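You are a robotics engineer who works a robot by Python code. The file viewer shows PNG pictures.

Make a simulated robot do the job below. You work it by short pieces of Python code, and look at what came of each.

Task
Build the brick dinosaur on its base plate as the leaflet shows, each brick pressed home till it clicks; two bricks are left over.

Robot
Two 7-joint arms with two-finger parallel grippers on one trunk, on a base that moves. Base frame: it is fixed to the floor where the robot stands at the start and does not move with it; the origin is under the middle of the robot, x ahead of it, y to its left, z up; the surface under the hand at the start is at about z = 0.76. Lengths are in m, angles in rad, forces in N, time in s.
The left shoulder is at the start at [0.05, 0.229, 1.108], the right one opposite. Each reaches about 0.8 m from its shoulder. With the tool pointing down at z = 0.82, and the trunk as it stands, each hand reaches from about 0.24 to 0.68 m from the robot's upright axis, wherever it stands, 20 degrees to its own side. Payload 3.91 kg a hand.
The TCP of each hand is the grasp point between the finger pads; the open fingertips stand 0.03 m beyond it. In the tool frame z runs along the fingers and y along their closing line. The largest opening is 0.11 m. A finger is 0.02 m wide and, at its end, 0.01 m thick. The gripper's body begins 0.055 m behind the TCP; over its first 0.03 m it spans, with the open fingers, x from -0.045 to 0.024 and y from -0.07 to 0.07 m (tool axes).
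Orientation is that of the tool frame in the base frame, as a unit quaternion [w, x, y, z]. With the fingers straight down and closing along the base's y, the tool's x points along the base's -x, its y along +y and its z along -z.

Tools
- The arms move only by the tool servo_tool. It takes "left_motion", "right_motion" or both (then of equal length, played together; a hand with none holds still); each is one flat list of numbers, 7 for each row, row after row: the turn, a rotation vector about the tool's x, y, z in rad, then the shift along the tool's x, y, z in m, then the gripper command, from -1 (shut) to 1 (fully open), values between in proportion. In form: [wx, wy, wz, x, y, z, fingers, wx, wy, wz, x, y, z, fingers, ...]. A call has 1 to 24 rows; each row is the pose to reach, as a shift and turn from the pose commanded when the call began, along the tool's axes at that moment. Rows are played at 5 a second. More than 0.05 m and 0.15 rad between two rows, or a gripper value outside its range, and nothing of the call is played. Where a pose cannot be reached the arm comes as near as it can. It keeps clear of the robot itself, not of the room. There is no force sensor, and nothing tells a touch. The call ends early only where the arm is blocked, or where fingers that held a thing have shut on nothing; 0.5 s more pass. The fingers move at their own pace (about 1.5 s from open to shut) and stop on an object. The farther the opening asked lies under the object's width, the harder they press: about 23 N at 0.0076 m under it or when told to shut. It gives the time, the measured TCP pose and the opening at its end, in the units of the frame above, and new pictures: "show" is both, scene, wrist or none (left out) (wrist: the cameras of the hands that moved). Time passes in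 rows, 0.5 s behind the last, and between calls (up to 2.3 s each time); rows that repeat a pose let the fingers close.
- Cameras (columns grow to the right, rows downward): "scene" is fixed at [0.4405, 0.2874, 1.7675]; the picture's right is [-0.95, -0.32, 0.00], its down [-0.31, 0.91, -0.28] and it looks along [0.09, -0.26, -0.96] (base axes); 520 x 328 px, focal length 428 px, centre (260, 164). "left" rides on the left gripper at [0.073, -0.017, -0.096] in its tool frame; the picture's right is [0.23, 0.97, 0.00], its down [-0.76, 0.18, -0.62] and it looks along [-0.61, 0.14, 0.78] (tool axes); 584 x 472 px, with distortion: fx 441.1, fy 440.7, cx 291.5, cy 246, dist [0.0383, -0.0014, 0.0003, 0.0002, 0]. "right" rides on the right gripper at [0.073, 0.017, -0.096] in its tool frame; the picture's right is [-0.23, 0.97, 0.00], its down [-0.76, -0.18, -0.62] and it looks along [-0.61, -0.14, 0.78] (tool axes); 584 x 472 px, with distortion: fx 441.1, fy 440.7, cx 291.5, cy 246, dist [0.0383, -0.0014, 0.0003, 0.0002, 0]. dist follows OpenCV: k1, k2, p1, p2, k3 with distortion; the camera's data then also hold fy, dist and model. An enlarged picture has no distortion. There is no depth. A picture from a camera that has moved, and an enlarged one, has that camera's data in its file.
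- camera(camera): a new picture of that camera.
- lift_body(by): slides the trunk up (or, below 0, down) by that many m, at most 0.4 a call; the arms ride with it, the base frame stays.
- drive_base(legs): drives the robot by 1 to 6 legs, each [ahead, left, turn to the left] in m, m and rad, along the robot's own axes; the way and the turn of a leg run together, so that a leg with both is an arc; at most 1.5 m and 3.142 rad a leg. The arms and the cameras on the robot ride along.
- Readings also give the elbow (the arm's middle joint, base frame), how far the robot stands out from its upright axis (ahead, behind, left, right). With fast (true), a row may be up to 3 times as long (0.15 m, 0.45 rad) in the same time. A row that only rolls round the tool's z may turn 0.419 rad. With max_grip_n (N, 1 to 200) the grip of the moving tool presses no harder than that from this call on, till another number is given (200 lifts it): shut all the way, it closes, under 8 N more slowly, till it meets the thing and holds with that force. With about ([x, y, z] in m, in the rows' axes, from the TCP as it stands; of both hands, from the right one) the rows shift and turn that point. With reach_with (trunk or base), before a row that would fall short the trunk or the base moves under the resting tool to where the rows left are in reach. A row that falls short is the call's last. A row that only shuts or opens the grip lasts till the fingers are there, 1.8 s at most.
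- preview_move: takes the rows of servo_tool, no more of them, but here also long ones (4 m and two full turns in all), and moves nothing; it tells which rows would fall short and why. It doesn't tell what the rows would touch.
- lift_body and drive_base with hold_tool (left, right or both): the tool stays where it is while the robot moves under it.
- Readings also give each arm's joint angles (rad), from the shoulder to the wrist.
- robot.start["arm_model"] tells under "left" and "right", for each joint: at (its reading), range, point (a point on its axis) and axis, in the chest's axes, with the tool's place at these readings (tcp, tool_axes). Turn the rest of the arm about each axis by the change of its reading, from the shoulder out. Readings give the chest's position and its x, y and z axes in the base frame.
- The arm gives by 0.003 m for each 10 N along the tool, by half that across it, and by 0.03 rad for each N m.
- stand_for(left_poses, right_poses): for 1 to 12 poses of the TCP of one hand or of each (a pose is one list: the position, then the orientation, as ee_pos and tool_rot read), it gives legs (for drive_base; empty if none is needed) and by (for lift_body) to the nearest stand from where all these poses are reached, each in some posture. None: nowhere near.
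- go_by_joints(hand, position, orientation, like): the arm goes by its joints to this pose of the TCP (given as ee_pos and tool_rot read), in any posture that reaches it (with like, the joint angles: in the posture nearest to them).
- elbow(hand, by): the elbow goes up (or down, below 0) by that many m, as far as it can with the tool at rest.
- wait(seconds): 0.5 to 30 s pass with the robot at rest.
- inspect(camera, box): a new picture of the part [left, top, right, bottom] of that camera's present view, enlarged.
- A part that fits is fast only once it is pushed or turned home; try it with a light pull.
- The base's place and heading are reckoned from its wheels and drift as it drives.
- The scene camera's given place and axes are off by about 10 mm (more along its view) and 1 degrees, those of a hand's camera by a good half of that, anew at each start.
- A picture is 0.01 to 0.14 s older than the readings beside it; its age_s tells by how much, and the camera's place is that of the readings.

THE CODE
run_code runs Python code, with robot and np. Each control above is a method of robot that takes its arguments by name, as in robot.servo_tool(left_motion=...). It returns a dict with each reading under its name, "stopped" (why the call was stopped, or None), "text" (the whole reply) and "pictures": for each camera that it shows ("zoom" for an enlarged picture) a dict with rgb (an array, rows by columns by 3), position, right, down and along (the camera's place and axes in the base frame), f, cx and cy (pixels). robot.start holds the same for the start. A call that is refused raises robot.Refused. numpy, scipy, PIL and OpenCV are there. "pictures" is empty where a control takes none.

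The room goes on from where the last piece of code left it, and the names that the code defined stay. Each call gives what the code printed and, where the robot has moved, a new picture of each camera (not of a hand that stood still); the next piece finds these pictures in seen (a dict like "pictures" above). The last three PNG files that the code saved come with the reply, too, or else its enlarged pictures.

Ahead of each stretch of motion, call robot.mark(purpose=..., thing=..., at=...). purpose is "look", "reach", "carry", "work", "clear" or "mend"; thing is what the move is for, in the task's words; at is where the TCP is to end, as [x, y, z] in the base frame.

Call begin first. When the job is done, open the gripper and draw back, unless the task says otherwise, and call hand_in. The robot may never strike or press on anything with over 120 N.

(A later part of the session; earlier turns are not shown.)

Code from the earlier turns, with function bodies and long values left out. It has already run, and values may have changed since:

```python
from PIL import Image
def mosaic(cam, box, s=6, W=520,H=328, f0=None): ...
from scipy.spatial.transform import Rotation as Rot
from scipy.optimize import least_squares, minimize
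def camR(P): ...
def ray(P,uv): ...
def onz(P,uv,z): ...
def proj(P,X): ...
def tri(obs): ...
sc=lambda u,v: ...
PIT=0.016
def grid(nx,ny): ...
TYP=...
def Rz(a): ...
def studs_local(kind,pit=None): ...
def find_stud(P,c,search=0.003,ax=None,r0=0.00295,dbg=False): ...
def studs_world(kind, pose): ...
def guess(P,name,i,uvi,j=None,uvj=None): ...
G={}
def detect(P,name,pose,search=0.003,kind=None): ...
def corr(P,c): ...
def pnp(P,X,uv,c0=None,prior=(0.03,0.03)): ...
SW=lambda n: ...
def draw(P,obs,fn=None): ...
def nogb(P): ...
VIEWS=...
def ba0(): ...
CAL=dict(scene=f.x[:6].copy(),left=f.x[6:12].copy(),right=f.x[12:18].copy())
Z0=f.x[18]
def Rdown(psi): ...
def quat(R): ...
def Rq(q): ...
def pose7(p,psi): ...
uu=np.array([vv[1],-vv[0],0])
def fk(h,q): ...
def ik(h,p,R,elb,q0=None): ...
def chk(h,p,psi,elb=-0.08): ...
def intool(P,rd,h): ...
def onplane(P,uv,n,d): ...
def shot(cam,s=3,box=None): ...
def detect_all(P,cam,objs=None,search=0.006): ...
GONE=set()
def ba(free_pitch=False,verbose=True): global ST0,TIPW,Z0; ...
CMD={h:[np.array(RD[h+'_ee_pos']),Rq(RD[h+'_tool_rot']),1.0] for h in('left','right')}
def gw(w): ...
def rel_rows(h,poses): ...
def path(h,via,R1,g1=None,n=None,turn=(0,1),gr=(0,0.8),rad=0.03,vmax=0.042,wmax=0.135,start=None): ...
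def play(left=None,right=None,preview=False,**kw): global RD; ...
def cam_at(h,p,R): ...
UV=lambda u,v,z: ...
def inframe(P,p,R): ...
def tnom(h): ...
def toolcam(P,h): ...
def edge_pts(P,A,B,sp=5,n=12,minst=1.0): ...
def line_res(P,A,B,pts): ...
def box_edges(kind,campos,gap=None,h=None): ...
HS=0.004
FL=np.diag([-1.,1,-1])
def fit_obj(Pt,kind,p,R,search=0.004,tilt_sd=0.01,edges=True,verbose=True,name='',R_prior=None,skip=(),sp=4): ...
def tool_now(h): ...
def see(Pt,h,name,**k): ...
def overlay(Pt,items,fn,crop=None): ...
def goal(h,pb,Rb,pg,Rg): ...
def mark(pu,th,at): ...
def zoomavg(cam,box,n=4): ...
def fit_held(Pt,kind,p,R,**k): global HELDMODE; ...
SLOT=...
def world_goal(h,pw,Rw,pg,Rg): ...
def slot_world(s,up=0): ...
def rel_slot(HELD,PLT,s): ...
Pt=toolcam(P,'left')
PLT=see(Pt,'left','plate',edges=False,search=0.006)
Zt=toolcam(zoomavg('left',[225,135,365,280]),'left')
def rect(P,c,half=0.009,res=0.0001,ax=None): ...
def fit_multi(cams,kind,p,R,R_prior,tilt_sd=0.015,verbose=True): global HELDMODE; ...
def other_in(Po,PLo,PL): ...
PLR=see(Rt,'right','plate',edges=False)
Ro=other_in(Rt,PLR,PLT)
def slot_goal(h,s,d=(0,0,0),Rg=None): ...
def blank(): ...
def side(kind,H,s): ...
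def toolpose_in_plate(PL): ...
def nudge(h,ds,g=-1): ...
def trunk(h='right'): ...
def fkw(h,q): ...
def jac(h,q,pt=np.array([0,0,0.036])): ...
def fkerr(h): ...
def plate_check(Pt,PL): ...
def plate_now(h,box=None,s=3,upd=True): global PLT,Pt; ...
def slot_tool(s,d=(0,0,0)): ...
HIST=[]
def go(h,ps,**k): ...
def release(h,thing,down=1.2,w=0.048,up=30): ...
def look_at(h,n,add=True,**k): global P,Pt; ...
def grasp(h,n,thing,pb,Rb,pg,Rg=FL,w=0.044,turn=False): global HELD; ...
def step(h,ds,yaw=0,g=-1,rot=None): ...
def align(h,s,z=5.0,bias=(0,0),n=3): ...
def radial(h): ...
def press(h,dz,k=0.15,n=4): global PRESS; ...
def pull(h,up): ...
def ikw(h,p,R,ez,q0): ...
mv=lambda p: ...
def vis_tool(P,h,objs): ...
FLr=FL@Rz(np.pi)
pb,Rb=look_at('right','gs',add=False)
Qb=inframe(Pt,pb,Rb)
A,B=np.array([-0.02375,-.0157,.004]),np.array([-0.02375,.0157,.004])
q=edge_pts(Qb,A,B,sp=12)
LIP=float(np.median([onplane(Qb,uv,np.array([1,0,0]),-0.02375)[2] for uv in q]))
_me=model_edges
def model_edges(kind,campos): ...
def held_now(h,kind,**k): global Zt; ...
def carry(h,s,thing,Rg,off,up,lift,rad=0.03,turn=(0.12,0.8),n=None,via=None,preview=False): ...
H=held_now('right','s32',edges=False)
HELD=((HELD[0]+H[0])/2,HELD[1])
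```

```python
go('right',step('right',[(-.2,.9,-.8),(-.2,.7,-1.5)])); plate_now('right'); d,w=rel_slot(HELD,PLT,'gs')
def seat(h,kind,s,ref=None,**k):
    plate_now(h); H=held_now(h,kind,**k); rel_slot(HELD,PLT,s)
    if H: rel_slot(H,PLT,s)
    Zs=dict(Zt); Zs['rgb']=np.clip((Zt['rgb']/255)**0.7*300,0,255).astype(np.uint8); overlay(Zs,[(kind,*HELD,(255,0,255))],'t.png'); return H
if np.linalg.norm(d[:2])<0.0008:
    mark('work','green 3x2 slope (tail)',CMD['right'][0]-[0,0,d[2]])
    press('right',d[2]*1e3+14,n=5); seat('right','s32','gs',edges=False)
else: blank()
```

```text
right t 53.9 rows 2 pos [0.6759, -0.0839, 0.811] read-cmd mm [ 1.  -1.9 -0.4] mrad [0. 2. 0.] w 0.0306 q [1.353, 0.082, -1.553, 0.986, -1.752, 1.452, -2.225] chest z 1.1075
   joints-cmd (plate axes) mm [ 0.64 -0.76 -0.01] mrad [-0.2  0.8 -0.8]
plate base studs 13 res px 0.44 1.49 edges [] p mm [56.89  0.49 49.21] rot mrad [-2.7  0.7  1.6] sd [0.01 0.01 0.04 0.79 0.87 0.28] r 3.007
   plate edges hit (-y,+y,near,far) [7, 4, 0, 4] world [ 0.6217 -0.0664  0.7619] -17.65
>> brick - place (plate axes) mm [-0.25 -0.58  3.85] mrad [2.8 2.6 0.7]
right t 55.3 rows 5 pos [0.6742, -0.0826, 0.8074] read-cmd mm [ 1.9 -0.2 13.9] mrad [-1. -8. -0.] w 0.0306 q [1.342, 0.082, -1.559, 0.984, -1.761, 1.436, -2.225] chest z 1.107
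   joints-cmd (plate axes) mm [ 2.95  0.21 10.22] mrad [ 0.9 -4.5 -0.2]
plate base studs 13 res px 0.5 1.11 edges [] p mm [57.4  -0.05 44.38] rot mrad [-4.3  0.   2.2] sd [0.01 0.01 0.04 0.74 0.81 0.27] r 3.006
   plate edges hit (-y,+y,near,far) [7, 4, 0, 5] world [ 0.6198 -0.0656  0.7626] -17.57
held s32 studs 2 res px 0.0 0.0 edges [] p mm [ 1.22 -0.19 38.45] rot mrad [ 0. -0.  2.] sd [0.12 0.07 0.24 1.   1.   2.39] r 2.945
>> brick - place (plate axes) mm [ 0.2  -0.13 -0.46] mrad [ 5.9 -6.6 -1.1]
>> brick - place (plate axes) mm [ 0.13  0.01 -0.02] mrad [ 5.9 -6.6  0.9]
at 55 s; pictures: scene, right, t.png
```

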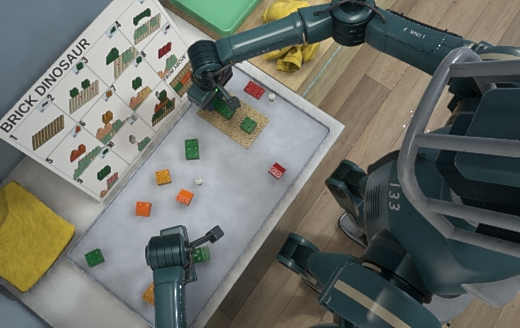

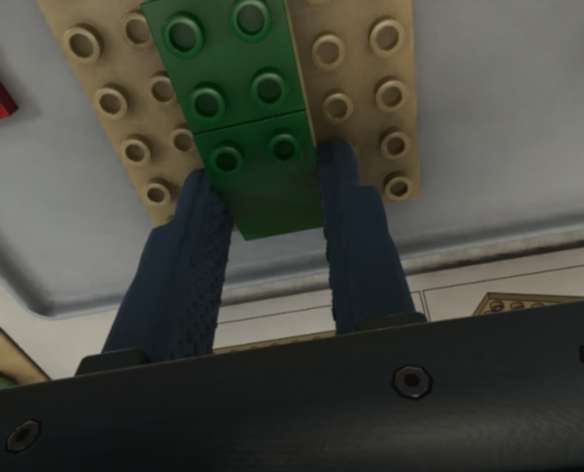

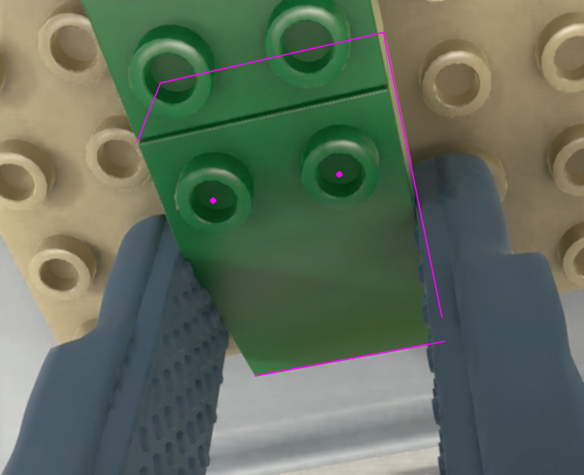

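```python
pull('right',15.2); H=seat('right','s32','gs',edges=False)
o=fit_obj(Pt,'b22',*slot_tool('g1'),tilt_sd=0.002,search=0.002,edges=False); rel_slot(o,PLT,'g1');
```

```text
right t 56.2 rows 3 pos [0.6769, -0.0842, 0.8066] read-cmd mm [ 1.8 -2.2 -2.1] mrad [ 0.  2. -0.] w 0.0306 q [1.347, 0.077, -1.557, 0.972, -1.752, 1.445, -2.232] chest z 1.1073
   joints-cmd (plate axes) mm [ 1.18 -1.1  -2.03] mrad [-0.6  3.  -1.7]
plate base studs 13 res px 0.44 1.11 edges [] p mm [57.38 -0.04 44.45] rot mrad [-5.3  8.3  1.2] sd [0.01 0.01 0.04 0.73 0.82 0.27] r 3.004
   plate edges hit (-y,+y,near,far) [7, 3, 0, 4] world [ 0.622  -0.0671  0.7623] -17.56
held s32 studs 2 res px 0.0 0.0 edges [] p mm [ 1.3  -0.17 38.33] rot mrad [ 0. -0.  2.] sd [0.12 0.07 0.24 1.   1.   2.39] r 2.947
>> brick - place (plate axes) mm [ 0.19 -0.15 -0.49] mrad [ 5.3 -5.  -1.2]
>> brick - place (plate axes) mm [0.04 0.02 0.07] mrad [ 5.3 -5.   0.8]
 b22 studs 4 res px 0.15 0.18 edges [] p mm [41.24 -0.2  38.48] rot mrad [ 0.2 -1.2  0.9] sd [0.05 0.05 0.08 1.8  1.79 0.74] r 3.04
>> brick - place (plate axes) mm [ 0.1  -0.14 -0.34] mrad [ 0.2 -1.2  0.9]
at 56 s; pictures: scene, t.png
```

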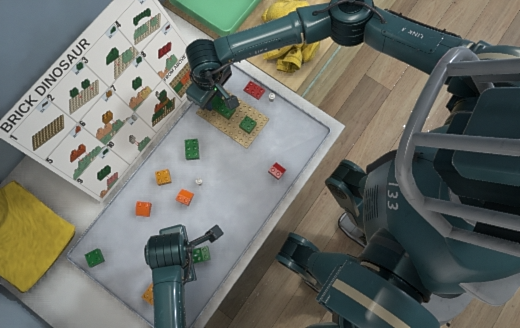

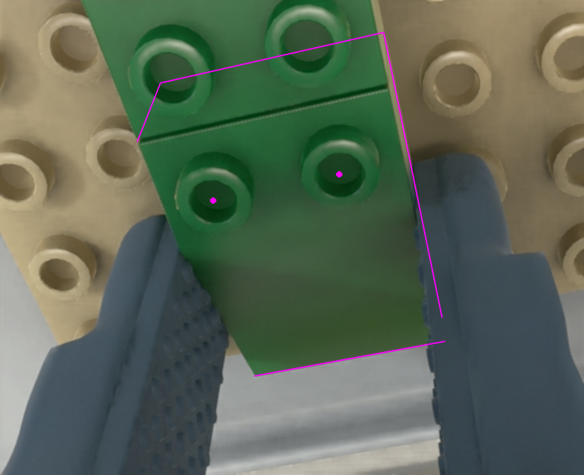

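```python
g=G['plate']; pts=np.array([[-.08,-.048,.01],[-.08,.0,.01],[-.064,.016,.03],[.032,.016,.065],[-.064,-.016,.065],[-.064,.016,.085],[-.032,.016,.085]])@Rz(g[3]).T+g[:3]
for u,v,z,ps,ti in[(.45,-.05,1.0,-17,0),(.48,-.05,1.02,-17,0),(.47,-.07,1.0,0,0),(.47,-.07,1.0,10,0),(.47,-.07,.97,0,15),(.47,-.07,.95,10,20),(.50,-.08,.95,15,20)]:
    R=Rdown(np.radians(ps))@Rot.from_rotvec([0,-np.radians(ti),0]).as_matrix()
    q,e=ikw('right',UV(u,v,z),R,1.08,[1.4,1.0,-1.3,2.2,-1.5,1.7,-2.2])
    print(u,v,z,ps,ti,R[:,2],proj(cam_at('right',UV(u,v,z),R),pts).round().astype(int).tolist(),q.round(2))
```

```text
0.45 -0.05 1.0 -17 0 [ 0.  0. -1.] [[464, 109], [531, 95], [564, 122], [565, 254], [539, 154], [607, 158], [596, 201]] [ 1.4   0.86 -1.06  2.26 -1.41  1.94 -1.74]
0.48 -0.05 1.02 -17 0 [ 0.  0. -1.] [[456, 60], [524, 45], [557, 71], [559, 209], [531, 99], [599, 100], [589, 147]] [ 1.4   0.79 -1.01  2.13 -1.43  2.01 -1.81]
0.47 -0.07 1.0 0 0 [ 0.  0. -1.] [[458, 133], [517, 137], [540, 170], [509, 291], [518, 191], [576, 210], [555, 247]] [ 1.39  0.91 -1.05  2.2  -1.44  1.94 -2.16]
0.47 -0.07 1.0 10 0 [ 0.  0. -1.] [[433, 159], [486, 172], [502, 206], [458, 315], [481, 223], [531, 248], [506, 279]] [ 1.39  0.91 -1.05  2.2  -1.44  1.94 -2.33]
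0.47 -0.07 0.97 0 15 [ 0.2588  0.     -0.9659] [[463, 66], [529, 69], [549, 107], [502, 232], [525, 139], [585, 161], [556, 197]] [ 1.35  1.07 -1.14  2.4  -1.69  1.67 -2.16]
0.47 -0.07 0.95 10 20 [ 0.3368  0.0594 -0.9397] [[437, 84], [497, 96], [510, 136], [449, 247], [488, 167], [538, 196], [506, 224]] [ 1.32  1.17 -1.21  2.45 -1.78  1.48 -2.35]
0.5 -0.08 0.95 15 20 [ 0.3304  0.0885 -0.9397] [[460, 64], [516, 83], [526, 125], [453, 239], [508, 153], [557, 186], [520, 214]] [ 1.32  1.17 -1.21  2.33 -1.74  1.44 -2.56]
at 56 s; pictures: none, as the robot has not moved
```

```python
release('right','green 3x2 slope (tail)',down=0,up=35)
plate_now('right')
for s,kd in(('gs','s32'),('g1','b22')): rel_slot(fit_obj(Pt,kd,*slot_tool(s),tilt_sd=0.002,search=0.002,edges=False),PLT,s)
Image.fromarray(Pt['rgb'][:800,300:1500]).save('t3.png')
pb,Rb=look_at('left','arch',add=False,edges=False)
Rpark=Rdown(0)@Rot.from_rotvec([0,-np.radians(8),0]).as_matrix(); ppark=UV(.47,-.07,.98)
pr=path('right',[CMD['right'][0]+[0,0,.04]-0.03*uu,ppark],Rpark,gw(0.042),rad=0.1)
p=CMD['left'][0]+CMD['left'][1]@(pb-[0,0,0.0365]); R=CMD['left'][1]
pl=path('left',[p],R,gw(0.044),n=len(pr)-4); pl+=[(p,R,-1)]*4
play(pl,pr,preview=True)
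mark('reach','green arch',p); play(pl,pr); fkerr('left'); GONE.add('arch')
HELD=(np.array([0,0,.0365]),FL); HELD=held_now('left','arch',tilt_sd=0.004)
Zs=dict(Zt); Zs['rgb']=np.clip((Zt['rgb']/255)**0.7*300,0,255).astype(np.uint8); overlay(Zs,[('arch',*HELD,(255,0,255))],'t2.png')
```

```text
right t 57.6 rows 4 pos [0.6757, -0.0826, 0.8443] read-cmd mm [ 0.4 -0.7  0.6] mrad [0. 2. 2.] w 0.0476 q [1.405, 0.096, -1.532, 1.025, -1.721, 1.506, -2.208] chest z 1.1075
   joints-cmd (plate axes) mm [-0.07 -0.39  0.42] mrad [0.5 3.1 0. ]
plate base studs 15 res px 0.4 0.96 edges [] p mm [56.12 -0.49 82.47] rot mrad [-2.5  2.5  3.2] sd [0.02 0.01 0.06 1.2  1.06 0.35] r 3.018
   plate edges hit (-y,+y,near,far) [9, 4, 0, 12] world [ 0.6218 -0.0664  0.7619] -17.41
 s32 studs 2 res px 0.0 0.0 edges [] p mm [ 0.06 -0.83 76.58] rot mrad [-0.  -0.  -2.1] sd [0.12 0.09 0.3  2.   2.   2.15] r 2.986
>> brick - place (plate axes) mm [ 0.06 -0.19 -0.48] mrad [ 0.   0.  -2.1]
 b22 studs 2 res px 0.0 0.0 edges [] p mm [40.09 -0.66 76.57] rot mrad [-0.   0.   1.6] sd [0.09 0.07 0.28 2.   2.   1.84] r 3.048
>> brick - place (plate axes) mm [ 0.04 -0.14 -0.49] mrad [-0.   0.   1.6]
arch arch studs 12 res px 0.06 0.19 edges [] p mm [ 0.5  -0.07 71.04] rot mrad [-1.4  0.7 -0.1] sd [0.06 0.04 0.08 1.59 1.09 0.28] r 2.969
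12 rows; every row is in reach
left t 60.5 rows 12 pos [0.6, 0.2928, 0.7992] read-cmd mm [-0.8 -1.1 -0.3] mrad [-1. -4. -2.] w 0.0306 q [1.436, 1.267, -1.824, 2.044, -1.792, 1.251, -1.447] chest z 1.1075
right t 60.5 rows 12 pos [0.4299, -0.2069, 0.9806] read-cmd mm [ 0.9 -2.5  0.6] mrad [4. 2. 0.] w 0.0412 q [1.569, 1.04, -1.328, 2.306, -1.524, 1.669, -2.178] chest z 1.1075
   joints-cmd (plate axes) mm [ 0.39 -1.21  0.1 ] mrad [ 1.1 -2.9 -1.5]
held arch studs 12 res px 0.08 0.14 edges [-0.3, -0.1, 0.2, 0.7] p mm [-0.84  0.09 36.62] rot mrad [ 0.6  1.2 -1.3] sd [0.08 0.05 0.08 2.14 1.22 0.47] r 2.947
at 60 s; pictures: scene, right, left, t3.png, t.png, t2.png
```

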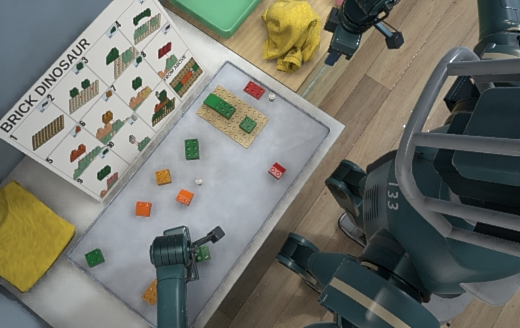

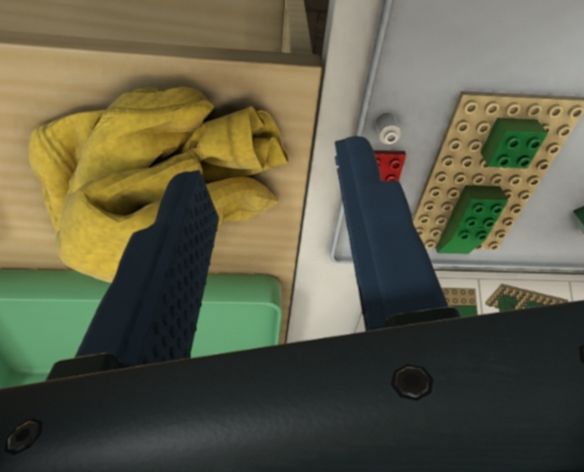

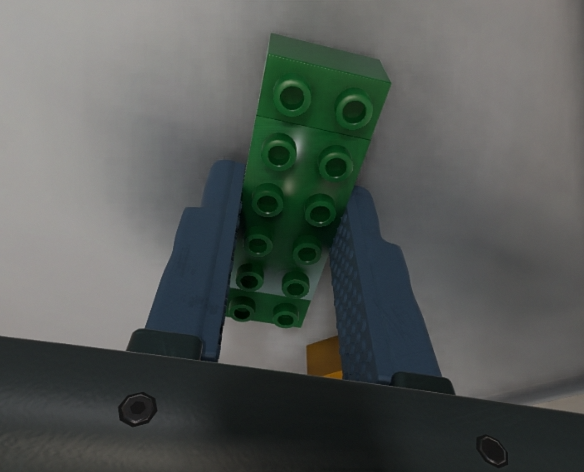

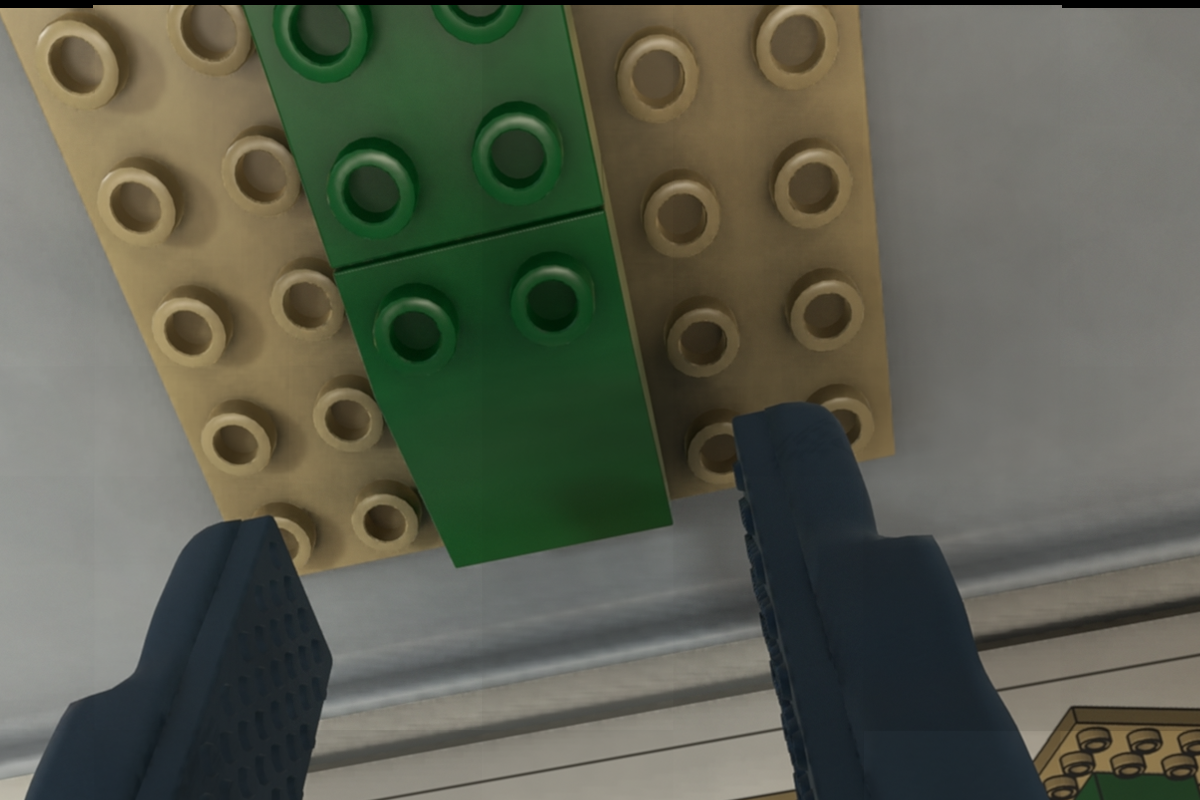

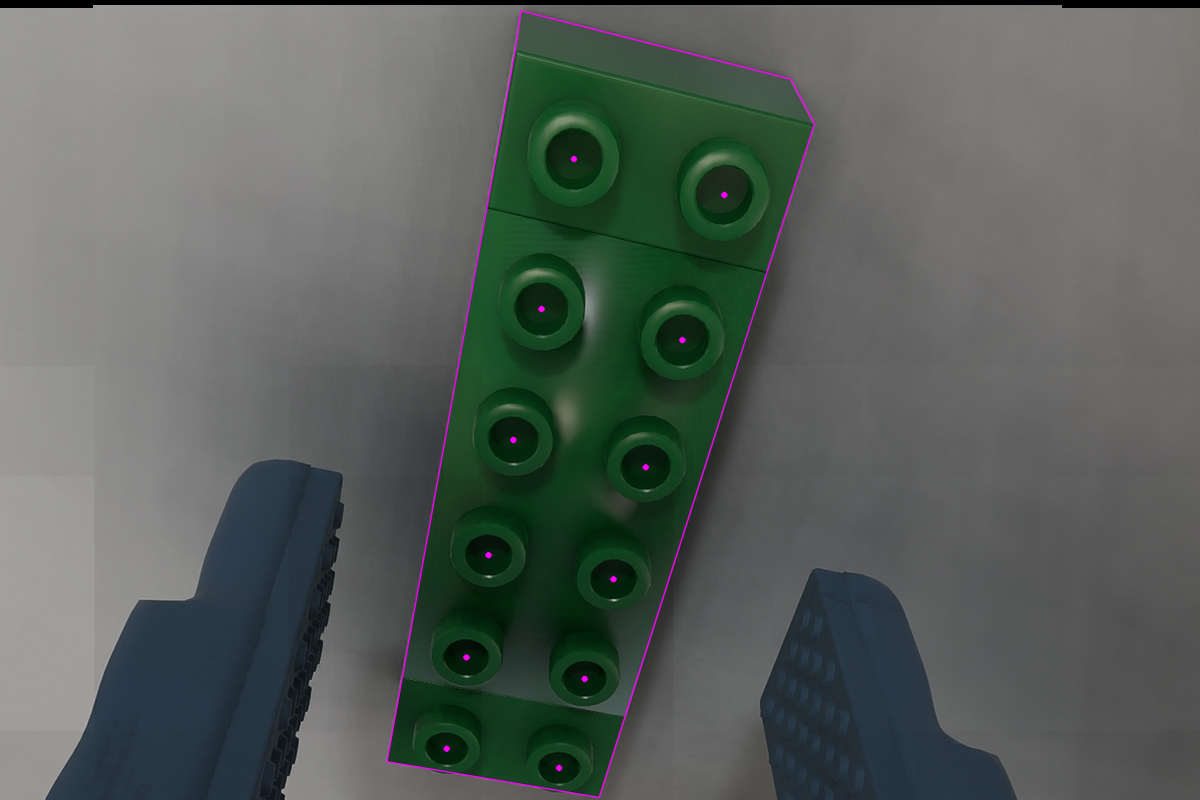

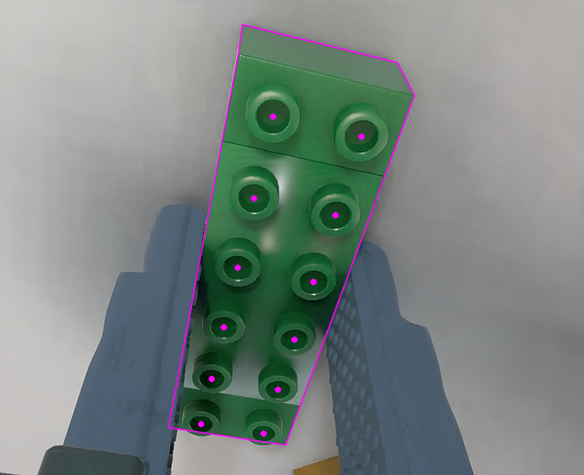

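```python
def side(kind,H,s,Rg=FL,box=[415,70,584,300],fit=True):
    global Ro,PLR
    Rr=mosaic('right',box,s=6); Rt=toolcam(Rr,'right'); PLR=see(Rt,'right','plate',edges=False,search=0.005,verbose=False); print('resting hand',toolpose_in_plate(PLR))
    Image.fromarray(np.clip((Rr['rgb']/255)**0.8*290,0,255).astype(np.uint8)).save('t.png'); Ro=other_in(Rt,PLR,PLT)
    if fit:
        H2=fit_multi([Zt,Ro],kind,*H,Rg); rel_slot(H2,PLT,s); return H2
carry('left','arch','green arch',FL,[-0.002,0.0012],0.012,0.08,rad=0.035)
plate_now('left'); HELD=held_now('left','arch',tilt_sd=0.004); rel_slot(HELD,PLT,'arch'); H2=side('arch',HELD,'arch')
```

```text
left t 64.1 rows 17 pos [0.6041, -0.0611, 0.8366] read-cmd mm [ 0.2 -1.3  0.4] mrad [ 1. -4.  0.] w 0.0306 q [1.491, 0.166, -1.721, 1.384, -1.621, 1.396, -1.916] chest z 1.1072
   joints-cmd (plate axes) mm [ 0.6  -0.57  0.25] mrad [ 0.8 -2.   2.5]
plate base studs 15 res px 0.28 1.06 edges [] p mm [-18.39   0.07  74.4 ] rot mrad [ 2.1 -0.5  1.8] sd [0.01 0.01 0.03 0.66 0.46 0.21] r 3.0
   plate edges hit (-y,+y,near,far) [26, 21, 0, 7] world [ 0.622  -0.0665  0.7623] -17.4
held arch studs 12 res px 0.2 0.63 edges [1.3, -0.1, 0.0, 0.2] p mm [-0.76  0.12 36.53] rot mrad [1.  0.6 0. ] sd [0.08 0.06 0.08 2.21 1.19 0.48] r 2.954
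>> brick - place (plate axes) mm [-1.75  0.06 12.21] mrad [ 2.1 -1.3 -2.9]
resting hand (array([-141.5128, -190.8682,  218.2304]), array([  24.3403, -138.5565,  303.4537]))
  stud res mm [0.11 0.08 0.1  0.09 0.12 0.02 0.09 0.14 0.06 0.03 0.08 0.04] edge [0.79, 0.02, 0.02, -0.06]
  stud res mm [0.01 0.07 0.03 0.05 0.04 0.04 0.2 ] edge [-0.06, 0.12, 0.19]
multi p mm [-0.76  0.02 36.49] rot [-1.3  2.2 -0.5]
>> brick - place (plate axes) mm [-1.76 -0.04 12.25] mrad [-0.9 -1.  -2.1]
at 64 s; pictures: scene, left, t.png
```

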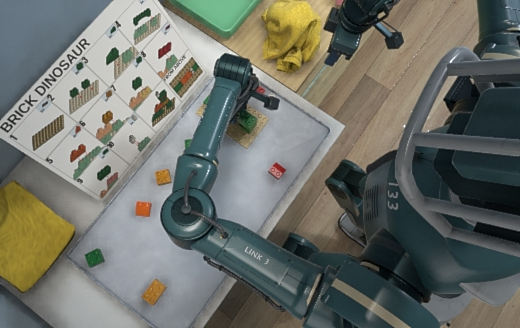

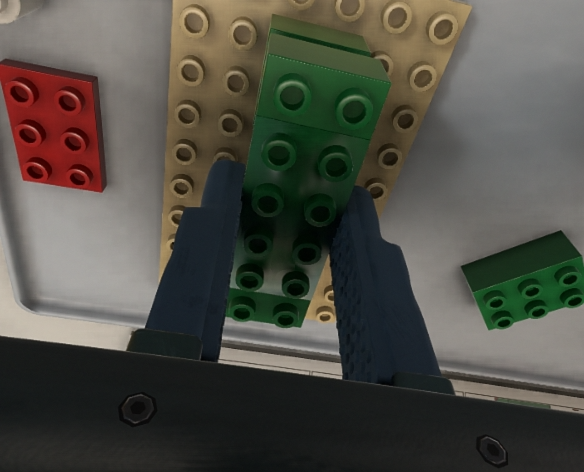

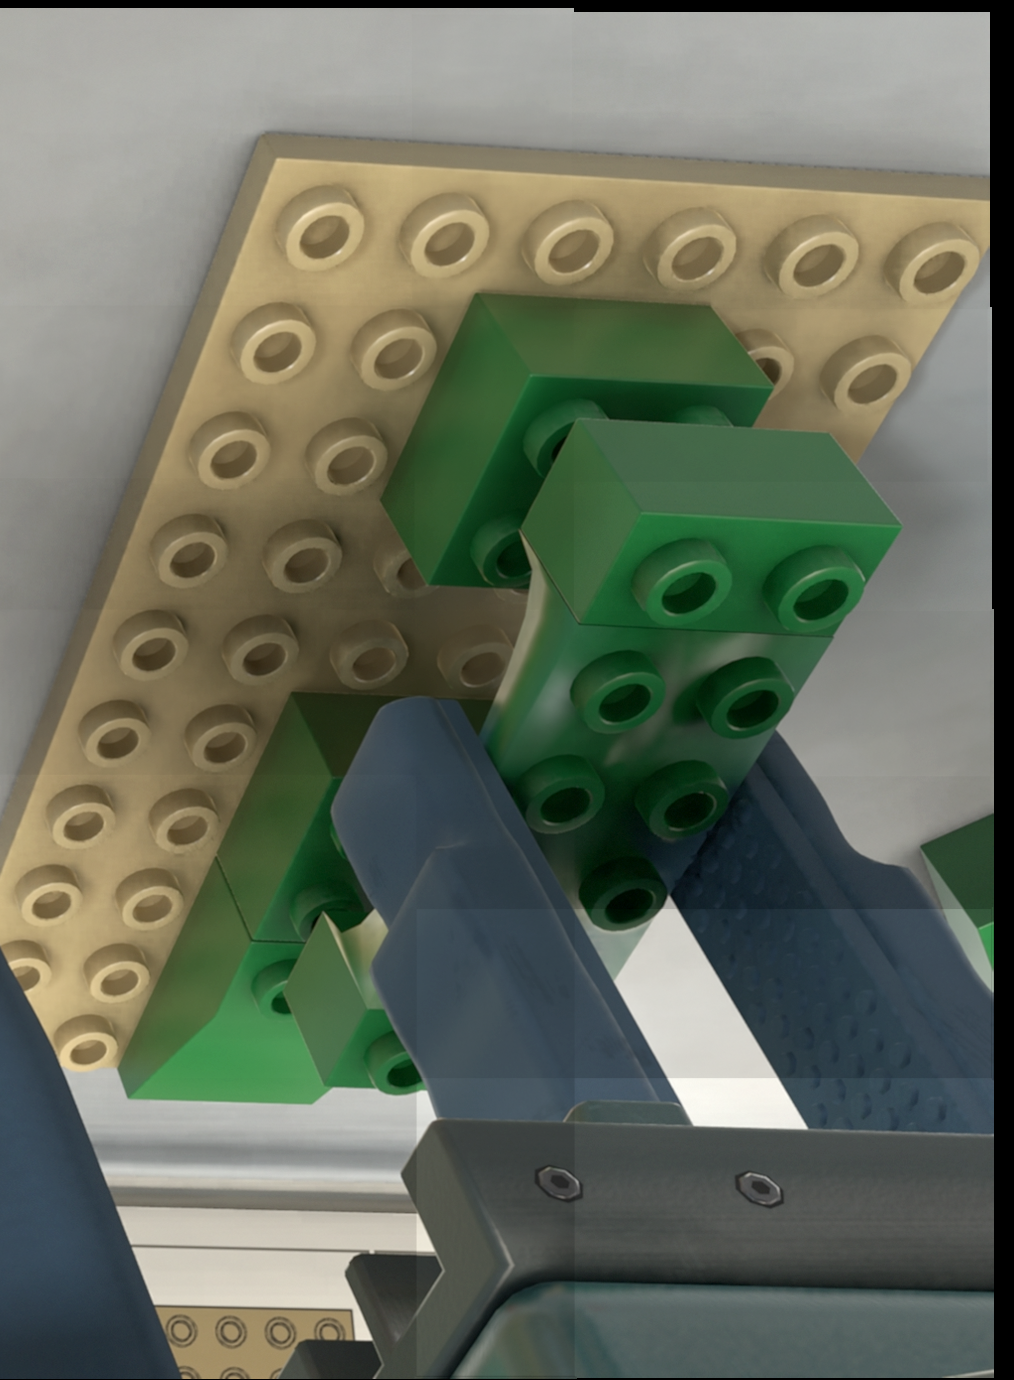

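```python
HELD=H2
d,w=align('left','arch',z=4.8,bias=(0.5,-0.3),n=3)
if np.linalg.norm(d[:2])+abs(w[2])*0.04*0.5<0.00085:
    mark('work','green arch',CMD['left'][0]-[0,0,d[2]])
    press('left',d[2]*1e3+12.5,n=5); plate_now('left'); H=held_now('left','arch',tilt_sd=0.03); rel_slot(H,PLT,'arch'); side('arch',H,'arch')
else: blank()
```

```text
>> brick - place (plate axes) mm [-1.76 -0.04 12.25] mrad [-0.9 -1.  -2.1]
left t 65.1 rows 3 pos [0.6066, -0.0618, 0.8285] read-cmd mm [ 0.7 -1.1 -0.3] mrad [ 1. -4. -2.] w 0.0306 q [1.477, 0.157, -1.728, 1.363, -1.63, 1.384, -1.929] chest z 1.1072
   joints-cmd (plate axes) mm [ 0.64 -1.25 -0.47] mrad [ 1.  -2.4 -3.2]
plate base studs 14 res px 0.27 0.79 edges [] p mm [-15.3    0.52  66.29] rot mrad [ 0.7 -0.8  0.1] sd [0.01 0.01 0.02 0.63 0.44 0.2 ] r 3.001
   plate edges hit (-y,+y,near,far) [25, 23, 0, 6] world [ 0.6216 -0.0658  0.7623] -17.45
>> brick - place (plate axes) mm [ 1.38 -0.55  4.16] mrad [ 0.6 -0.6 -1.3]
at 65 s; pictures: scene, left, t.png
```

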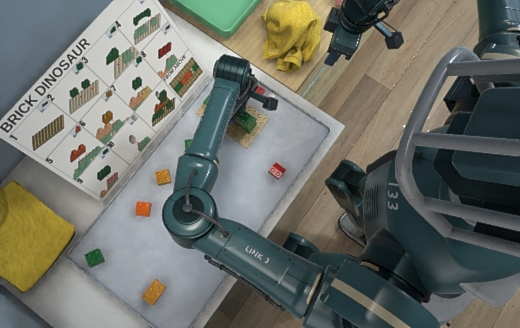

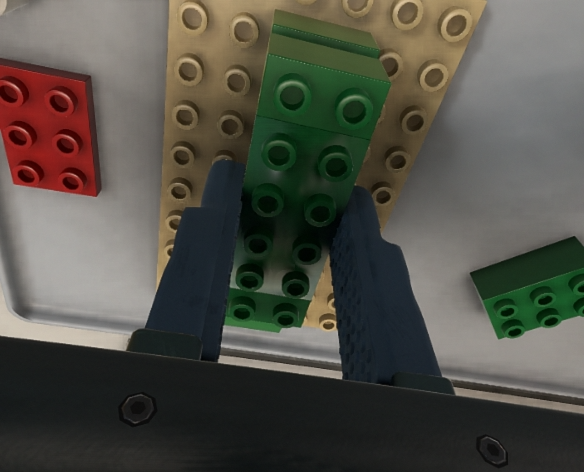

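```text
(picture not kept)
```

```python
go('left',step('left',[(-.65,.35,.7),(-.65,.35,.4)])); plate_now('left'); d,w=rel_slot(HELD,PLT,'arch')
if np.linalg.norm(d[:2])+abs(w[2])*0.04*0.5<0.0009:
    mark('work','green arch',CMD['left'][0]-[0,0,d[2]])
    press('left',d[2]*1e3+12.5,n=5); plate_now('left'); H=held_now('left','arch',tilt_sd=0.03); rel_slot(H,PLT,'arch'); side('arch',H,'arch')
else: blank()
```

```text
left t 65.6 rows 2 pos [0.6059, -0.0615, 0.8292] read-cmd mm [ 0.5 -1.4  0. ] mrad [ 1. -4. -2.] w 0.0306 q [1.478, 0.157, -1.726, 1.363, -1.628, 1.386, -1.929] chest z 1.1072
   joints-cmd (plate axes) mm [ 1.23 -1.83  0.17] mrad [ 0.2 -1.2 -2.7]
plate base studs 15 res px 0.25 0.88 edges [] p mm [-15.56   0.61  66.87] rot mrad [ 1.8 -0.6  0.9] sd [0.01 0.01 0.02 0.61 0.44 0.2 ] r 3.002
   plate edges hit (-y,+y,near,far) [25, 23, 0, 6] world [ 0.6212 -0.0655  0.7624] -17.4
>> brick - place (plate axes) mm [ 1.1  -0.59  4.73] mrad [-0.6 -0.8 -2.2]
at 66 s; pictures: scene, t.png
```

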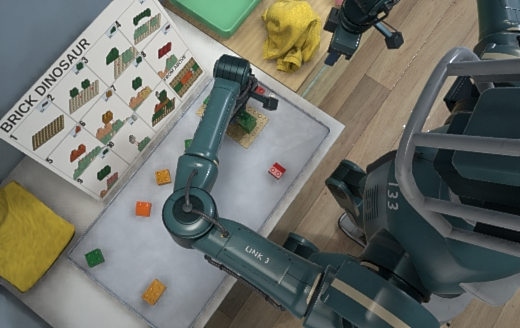

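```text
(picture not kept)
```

```python
go('left',step('left',[(-.6,.35,0),(-.35,.2,0)])); plate_now('left'); d,w=rel_slot(HELD,PLT,'arch')
if np.linalg.norm(d[:2])+abs(w[2])*0.04*0.5<0.001:
    mark('work','green arch',CMD['left'][0]-[0,0,d[2]])
    press('left',d[2]*1e3+12.5,n=5); plate_now('left'); H=held_now('left','arch',tilt_sd=0.03); rel_slot(H,PLT,'arch'); side('arch',H,'arch')
else: blank()
```

```text
left t 66.3 rows 2 pos [0.6056, -0.0623, 0.8286] read-cmd mm [ 0.5 -2.4 -0.6] mrad [ 1. -4. -2.] w 0.0306 q [1.478, 0.162, -1.728, 1.372, -1.628, 1.386, -1.925] chest z 1.1072
   joints-cmd (plate axes) mm [-0.11 -0.65 -0.44] mrad [ 1.5  0.5 -2.7]
plate base studs 14 res px 0.22 0.8 edges [] p mm [-16.33  -0.17  67.29] rot mrad [ 2.1 -0.7  0.7] sd [0.01 0.01 0.02 0.63 0.43 0.2 ] r 3.001
   plate edges hit (-y,+y,near,far) [25, 22, 0, 7] world [ 0.6214 -0.0673  0.7614] -17.38
>> brick - place (plate axes) mm [0.34 0.2  5.15] mrad [-0.9 -0.7 -2.4]
left t 67.4 rows 5 pos [0.6055, -0.0609, 0.8247] read-cmd mm [ 2.2 -3.  13.2] mrad [-5. -5. -2.] w 0.0306 q [1.468, 0.164, -1.731, 1.372, -1.641, 1.372, -1.922] chest z 1.1082
   joints-cmd (plate axes) mm [ 2.94 -1.92 12.99] mrad [-3.9 -5.9 -0.5]
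plate base studs 15 res px 0.33 1.12 edges [] p mm [-16.51   0.19  62.08] rot mrad [ 1.3  0.7 -1.9] sd [0.01 0.01 0.02 0.6  0.42 0.2 ] r 2.999
   plate edges hit (-y,+y,near,far) [26, 22, 0, 8] world [ 0.6216 -0.066   0.7627] -17.51
held arch studs 11 res px 0.13 0.56 edges [2.5, -0.7, -0.5, -0.1] p mm [-0.79  0.14 36.56] rot mrad [ 4.2  1.9 -1.1] sd [0.09 0.07 0.1  2.66 1.47 0.5 ] r 2.97
>> brick - place (plate axes) mm [ 0.1   0.05 -0.19] mrad [-1.6 -3.1 -1.2]
resting hand (array([-141.0276, -191.3084,  218.5504]), array([  24.1701, -140.18  ,  304.7245]))
  stud res mm [0.1  0.03 0.13 0.1  0.03 0.03 0.14 0.02 0.02 0.02 0.03] edge [0.49, -0.12, -0.17, -0.06]
  stud res mm [0.02 0.05 0.   0.04 0.01 0.04 0.17] edge [-0.17, 0.14, 0.25]
multi p mm [-0.71  0.06 36.5 ] rot [ 0.9  6.4 -0.7]
>> brick - place (plate axes) mm [ 0.02 -0.02 -0.13] mrad [-3.5 -0.8 -0.4]
at 67 s; pictures: scene, left, t.png
```

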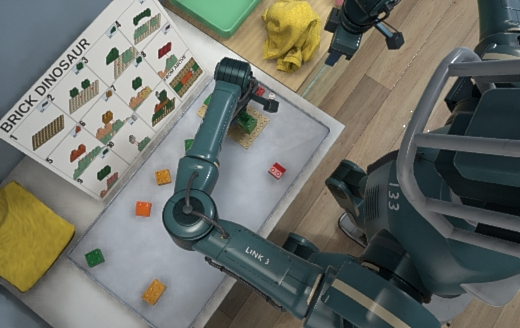

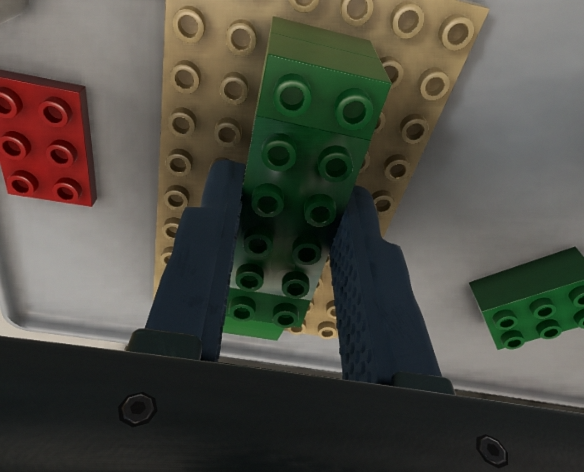

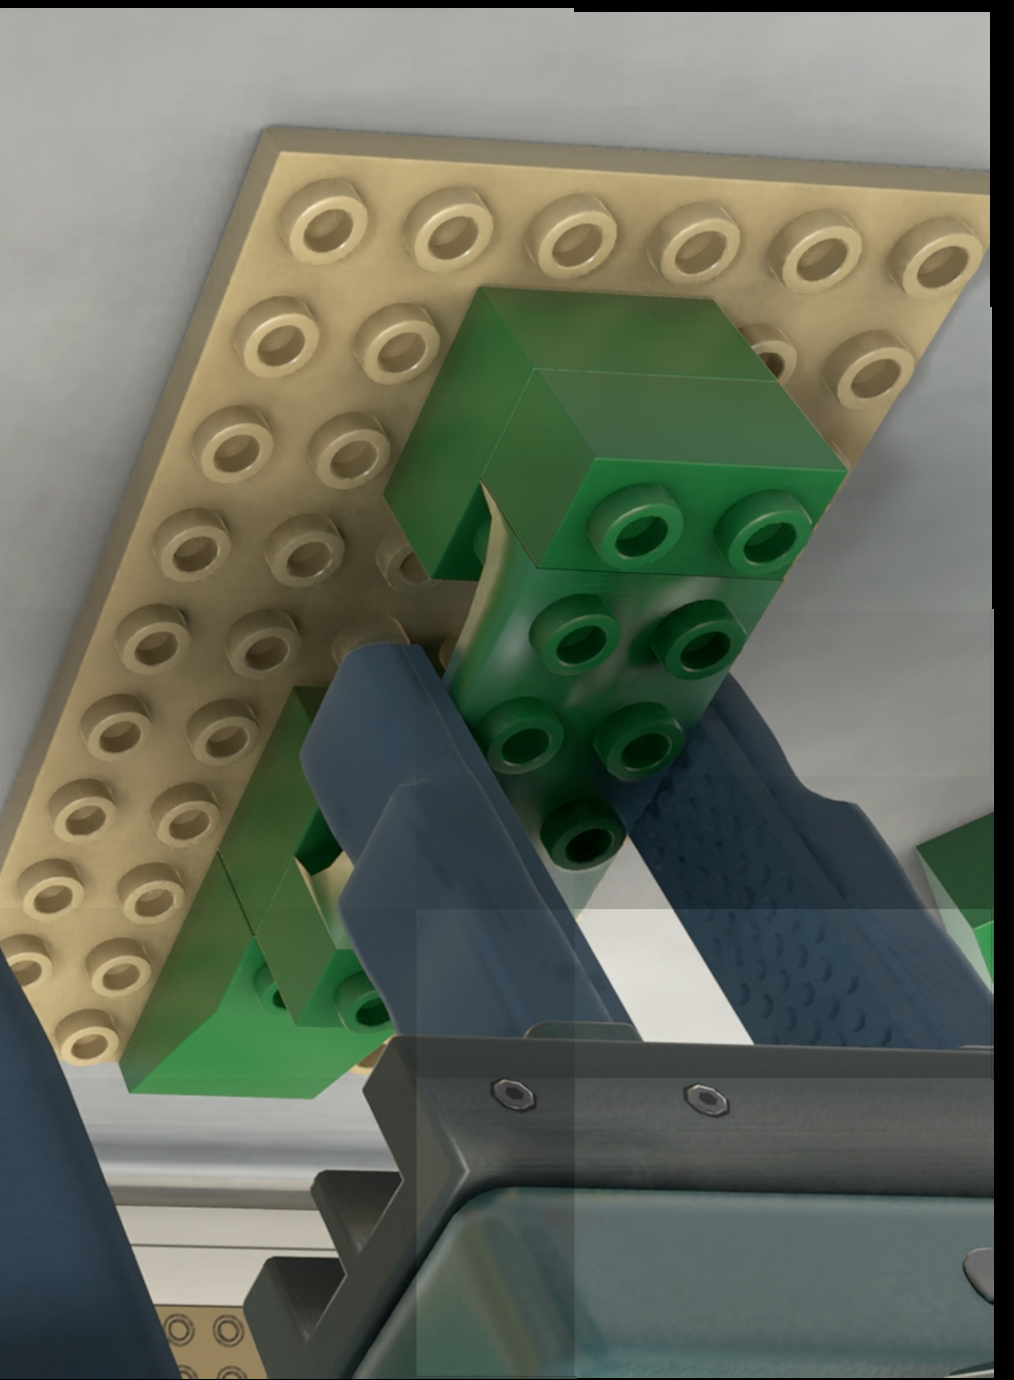

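```python
pull('left',14); plate_now('left'); H=held_now('left','arch',tilt_sd=0.03); d,w=rel_slot(H,PLT,'arch'); side('arch',H,'arch',fit=False)
assert d[2]<0.00025
release('left','green arch',down=1.0,up=30)
def reach(h,n,thing,Rg,w=0.052,hov=0.070,grip=0.038,arc=0.03,yaw=0,**k):
    g=G[n]; p,R=world_goal(h,g[:3],Rz(g[3]+yaw),[0,0,hov],Rg); p0=CMD[h][0]
    mid=(p0+p)/2; mid[2]=max(p0[2],p[2])+arc*0.6
    ps=path(h,[mid,p+[0,0,0.02],p],R,gw(w),rad=0.2,wmax=0.147,**k)
    r=play(**{h:ps},preview=True); assert 'every row' in r['text']
    mark('reach',thing,p-[0,0,hov-grip]); go(h,ps); return look_at(h,n,add=False)
pb,Rb=reach('left','o2','orange slope (first spike)',FLr)
```

```text
left t 68.6 rows 3 pos [0.6058, -0.0621, 0.8268] read-cmd mm [ 0.6 -2.2  1.3] mrad [ 2. -0. -2.] w 0.0306 q [1.471, 0.159, -1.73, 1.368, -1.634, 1.381, -1.923] chest z 1.1064
   joints-cmd (plate axes) mm [-0.36 -1.4  -1.15] mrad [ 1.  -0.1 -1.1]
plate base studs 15 res px 0.3 0.82 edges [] p mm [-16.42   0.17  62.08] rot mrad [ 5.6  9.2 -0.9] sd [0.01 0.01 0.02 0.58 0.42 0.2 ] r 2.992
   plate edges hit (-y,+y,near,far) [26, 22, 0, 7] world [ 0.6215 -0.0668  0.7647] -17.51
held arch studs 11 res px 0.19 0.59 edges [2.5, -0.7, -0.6, -0.1] p mm [-0.73  0.13 36.47] rot mrad [ 4.4  4.4 -0.9] sd [0.09 0.07 0.1  2.7  1.46 0.49] r 2.959
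>> brick - place (plate axes) mm [ 0.07  0.05 -0.13] mrad [-0.6 -2.3 -1.1]
resting hand (array([-141.4767, -190.0104,  217.4326]), array([  18.9909, -145.1226,  305.4493]))
left t 70.2 rows 5 pos [0.606, -0.0604, 0.8552] read-cmd mm [ 0.6 -0.3 -0.3] mrad [ 2. -2. -2.] w 0.0474 q [1.518, 0.175, -1.7, 1.398, -1.6, 1.426, -1.918] chest z 1.1065
   joints-cmd (plate axes) mm [-0.35  0.58 -1.79] mrad [ 0.8 -1.1 -1.7]
17 rows; every row is in reach
left t 73.9 rows 17 pos [0.7421, 0.2223, 0.8294] read-cmd mm [-0.2 -0.3 -2.6] mrad [-3.  3. -1.] w 0.0507 q [1.511, 0.841, -1.752, 1.428, -1.574, 1.339, -0.48] chest z 1.1065
   joints-cmd (plate axes) mm [ 0.16 -1.02 -0.59] mrad [-5.3  0.2 -3.1]
o2 s22 studs 2 res px 0.04 0.05 edges [-0.0, 1.5, 2.2, -0.3] p mm [-1.43  0.77 68.74] rot mrad [ 1.5  2.9 -0.5] sd [0.12 0.09 0.25 2.92 1.73 2.58] r 2.969
at 74 s; pictures: scene, left, t.png
```

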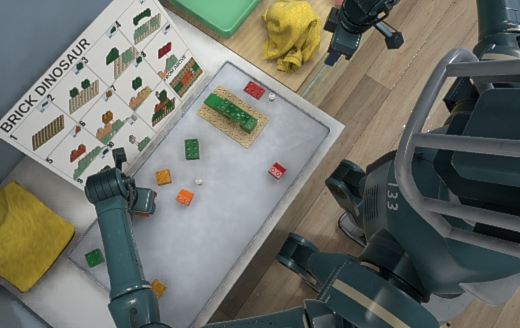

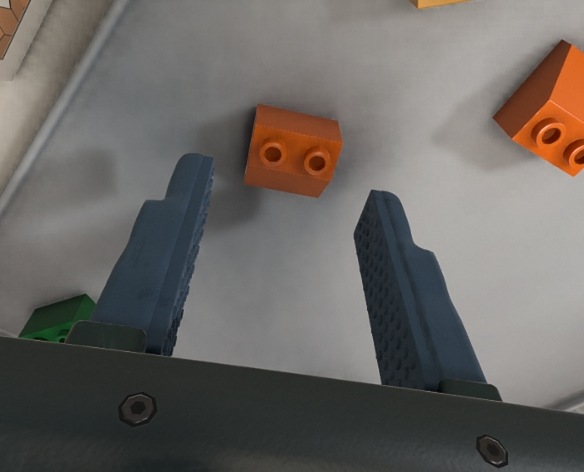

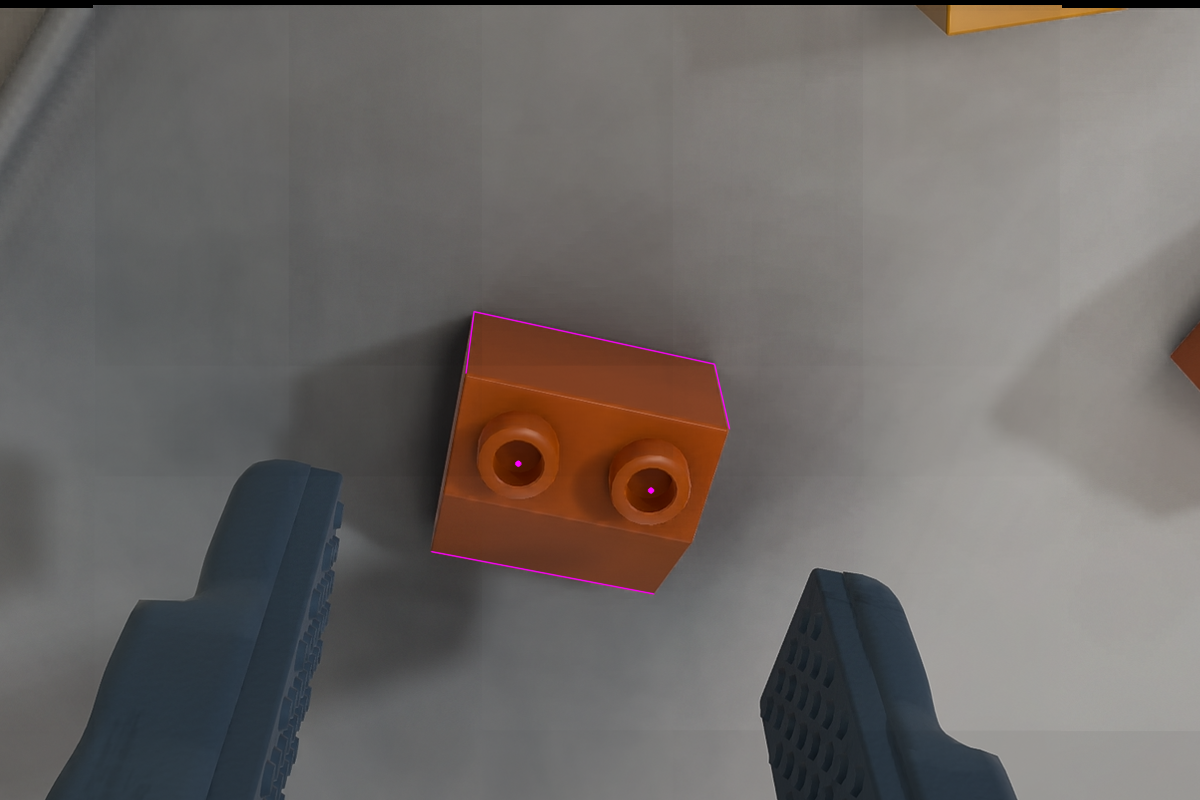

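```python
def plate_scene():
    global Ss
    Ss=corr(mosaic('scene',[190,70,280,155],s=6),CAL['scene']+VIEWS[0]['n']); g=G['plate']
    p,R=fit_obj(Ss,'base',g[:3],Rz(g[3]),edges=False,tilt_sd=1e-4,verbose=False)
    o=detect(Ss,'plate',np.r_[p,np.arctan2(R[1,0],R[0,0])],0.001); idx=[a[1] for a in o]; uv=np.array([a[2] for a in o])
    f=least_squares(lambda x:(proj(Ss,studs_world('base',[x[0],x[1],Z0,x[2]])[idx])-uv).ravel(),g[[0,1,3]],x_scale=1e-3,loss='soft_l1',f_scale=0.3)
    print('plate by scene',len(o),f.x[:2],np.degrees(f.x[2]).round(2),'was',g[:2],np.degrees(g[3]).round(2)); G['plate']=np.r_[f.x[:2],Z0,f.x[2]]
grasp('left','o2','orange slope (first spike)',pb,Rb,[0,0,0.0365],FLr)
plate_scene(); side('s22',HELD,'oA',fit=False)
# where the plate was, in the same frame, when the arch hovered
tn,rn=toolpose_in_plate(PLR); dyaw=(rn[2]-303.45)*1e-3; g=G['plate']
hand=g[:3]+Rz(g[3])@tn*1e-3; yaw0=g[3]+dyaw; c0=hand-Rz(yaw0)@np.array([-141.5128,-190.8682,218.2304])*1e-3
hh=[a for a in HIST if abs(a['t']-64.1)<0.05][0]; pc,Rc_,_=hh['ps'][-1]
true=c0+Rz(yaw0)@(np.array(SLOT['arch'][0])+np.array([-1.76,-.04,12.25])*1e-3); cm=pc+Rc_@np.array([-.76,.02,36.49])*1e-3
print('true-cmd',(true-cm)*1e3,'yaw',(yaw0-0.0021-np.arctan2(-Rc_[1,0],-Rc_[0,0]))*1e3)
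```

```text
left t 75.8 rows 5 pos [0.7402, 0.223, 0.7985] read-cmd mm [-1.  -0.9 -1.3] mrad [ 0. -3. -1.] w 0.0306 q [1.454, 0.831, -1.766, 1.414, -1.611, 1.276, -0.473] chest z 1.1064
   joints-cmd (plate axes) mm [-1.13 -1.4   0.29] mrad [ 0.9 -6.2 -2.9]
held s22 studs 2 res px 0.06 0.07 edges [-0.1, 0.3, 1.8, -1.1] p mm [ 0.18  0.12 37.08] rot mrad [ 0.8  1.9 -4.2] sd [0.1  0.07 0.17 1.92 1.65 2.38] r 2.968
plate by scene 34 [ 0.6202 -0.0659] -17.38 was [ 0.6215 -0.0665] -17.48
resting hand (array([-140.5974, -189.922 ,  218.3349]), array([  23.9829, -138.2389,  303.0552]))
true-cmd [-0.2088 -0.091   0.2271] yaw -0.3677883056696918
at 76 s; pictures: scene, left, t2.png, t.png
```

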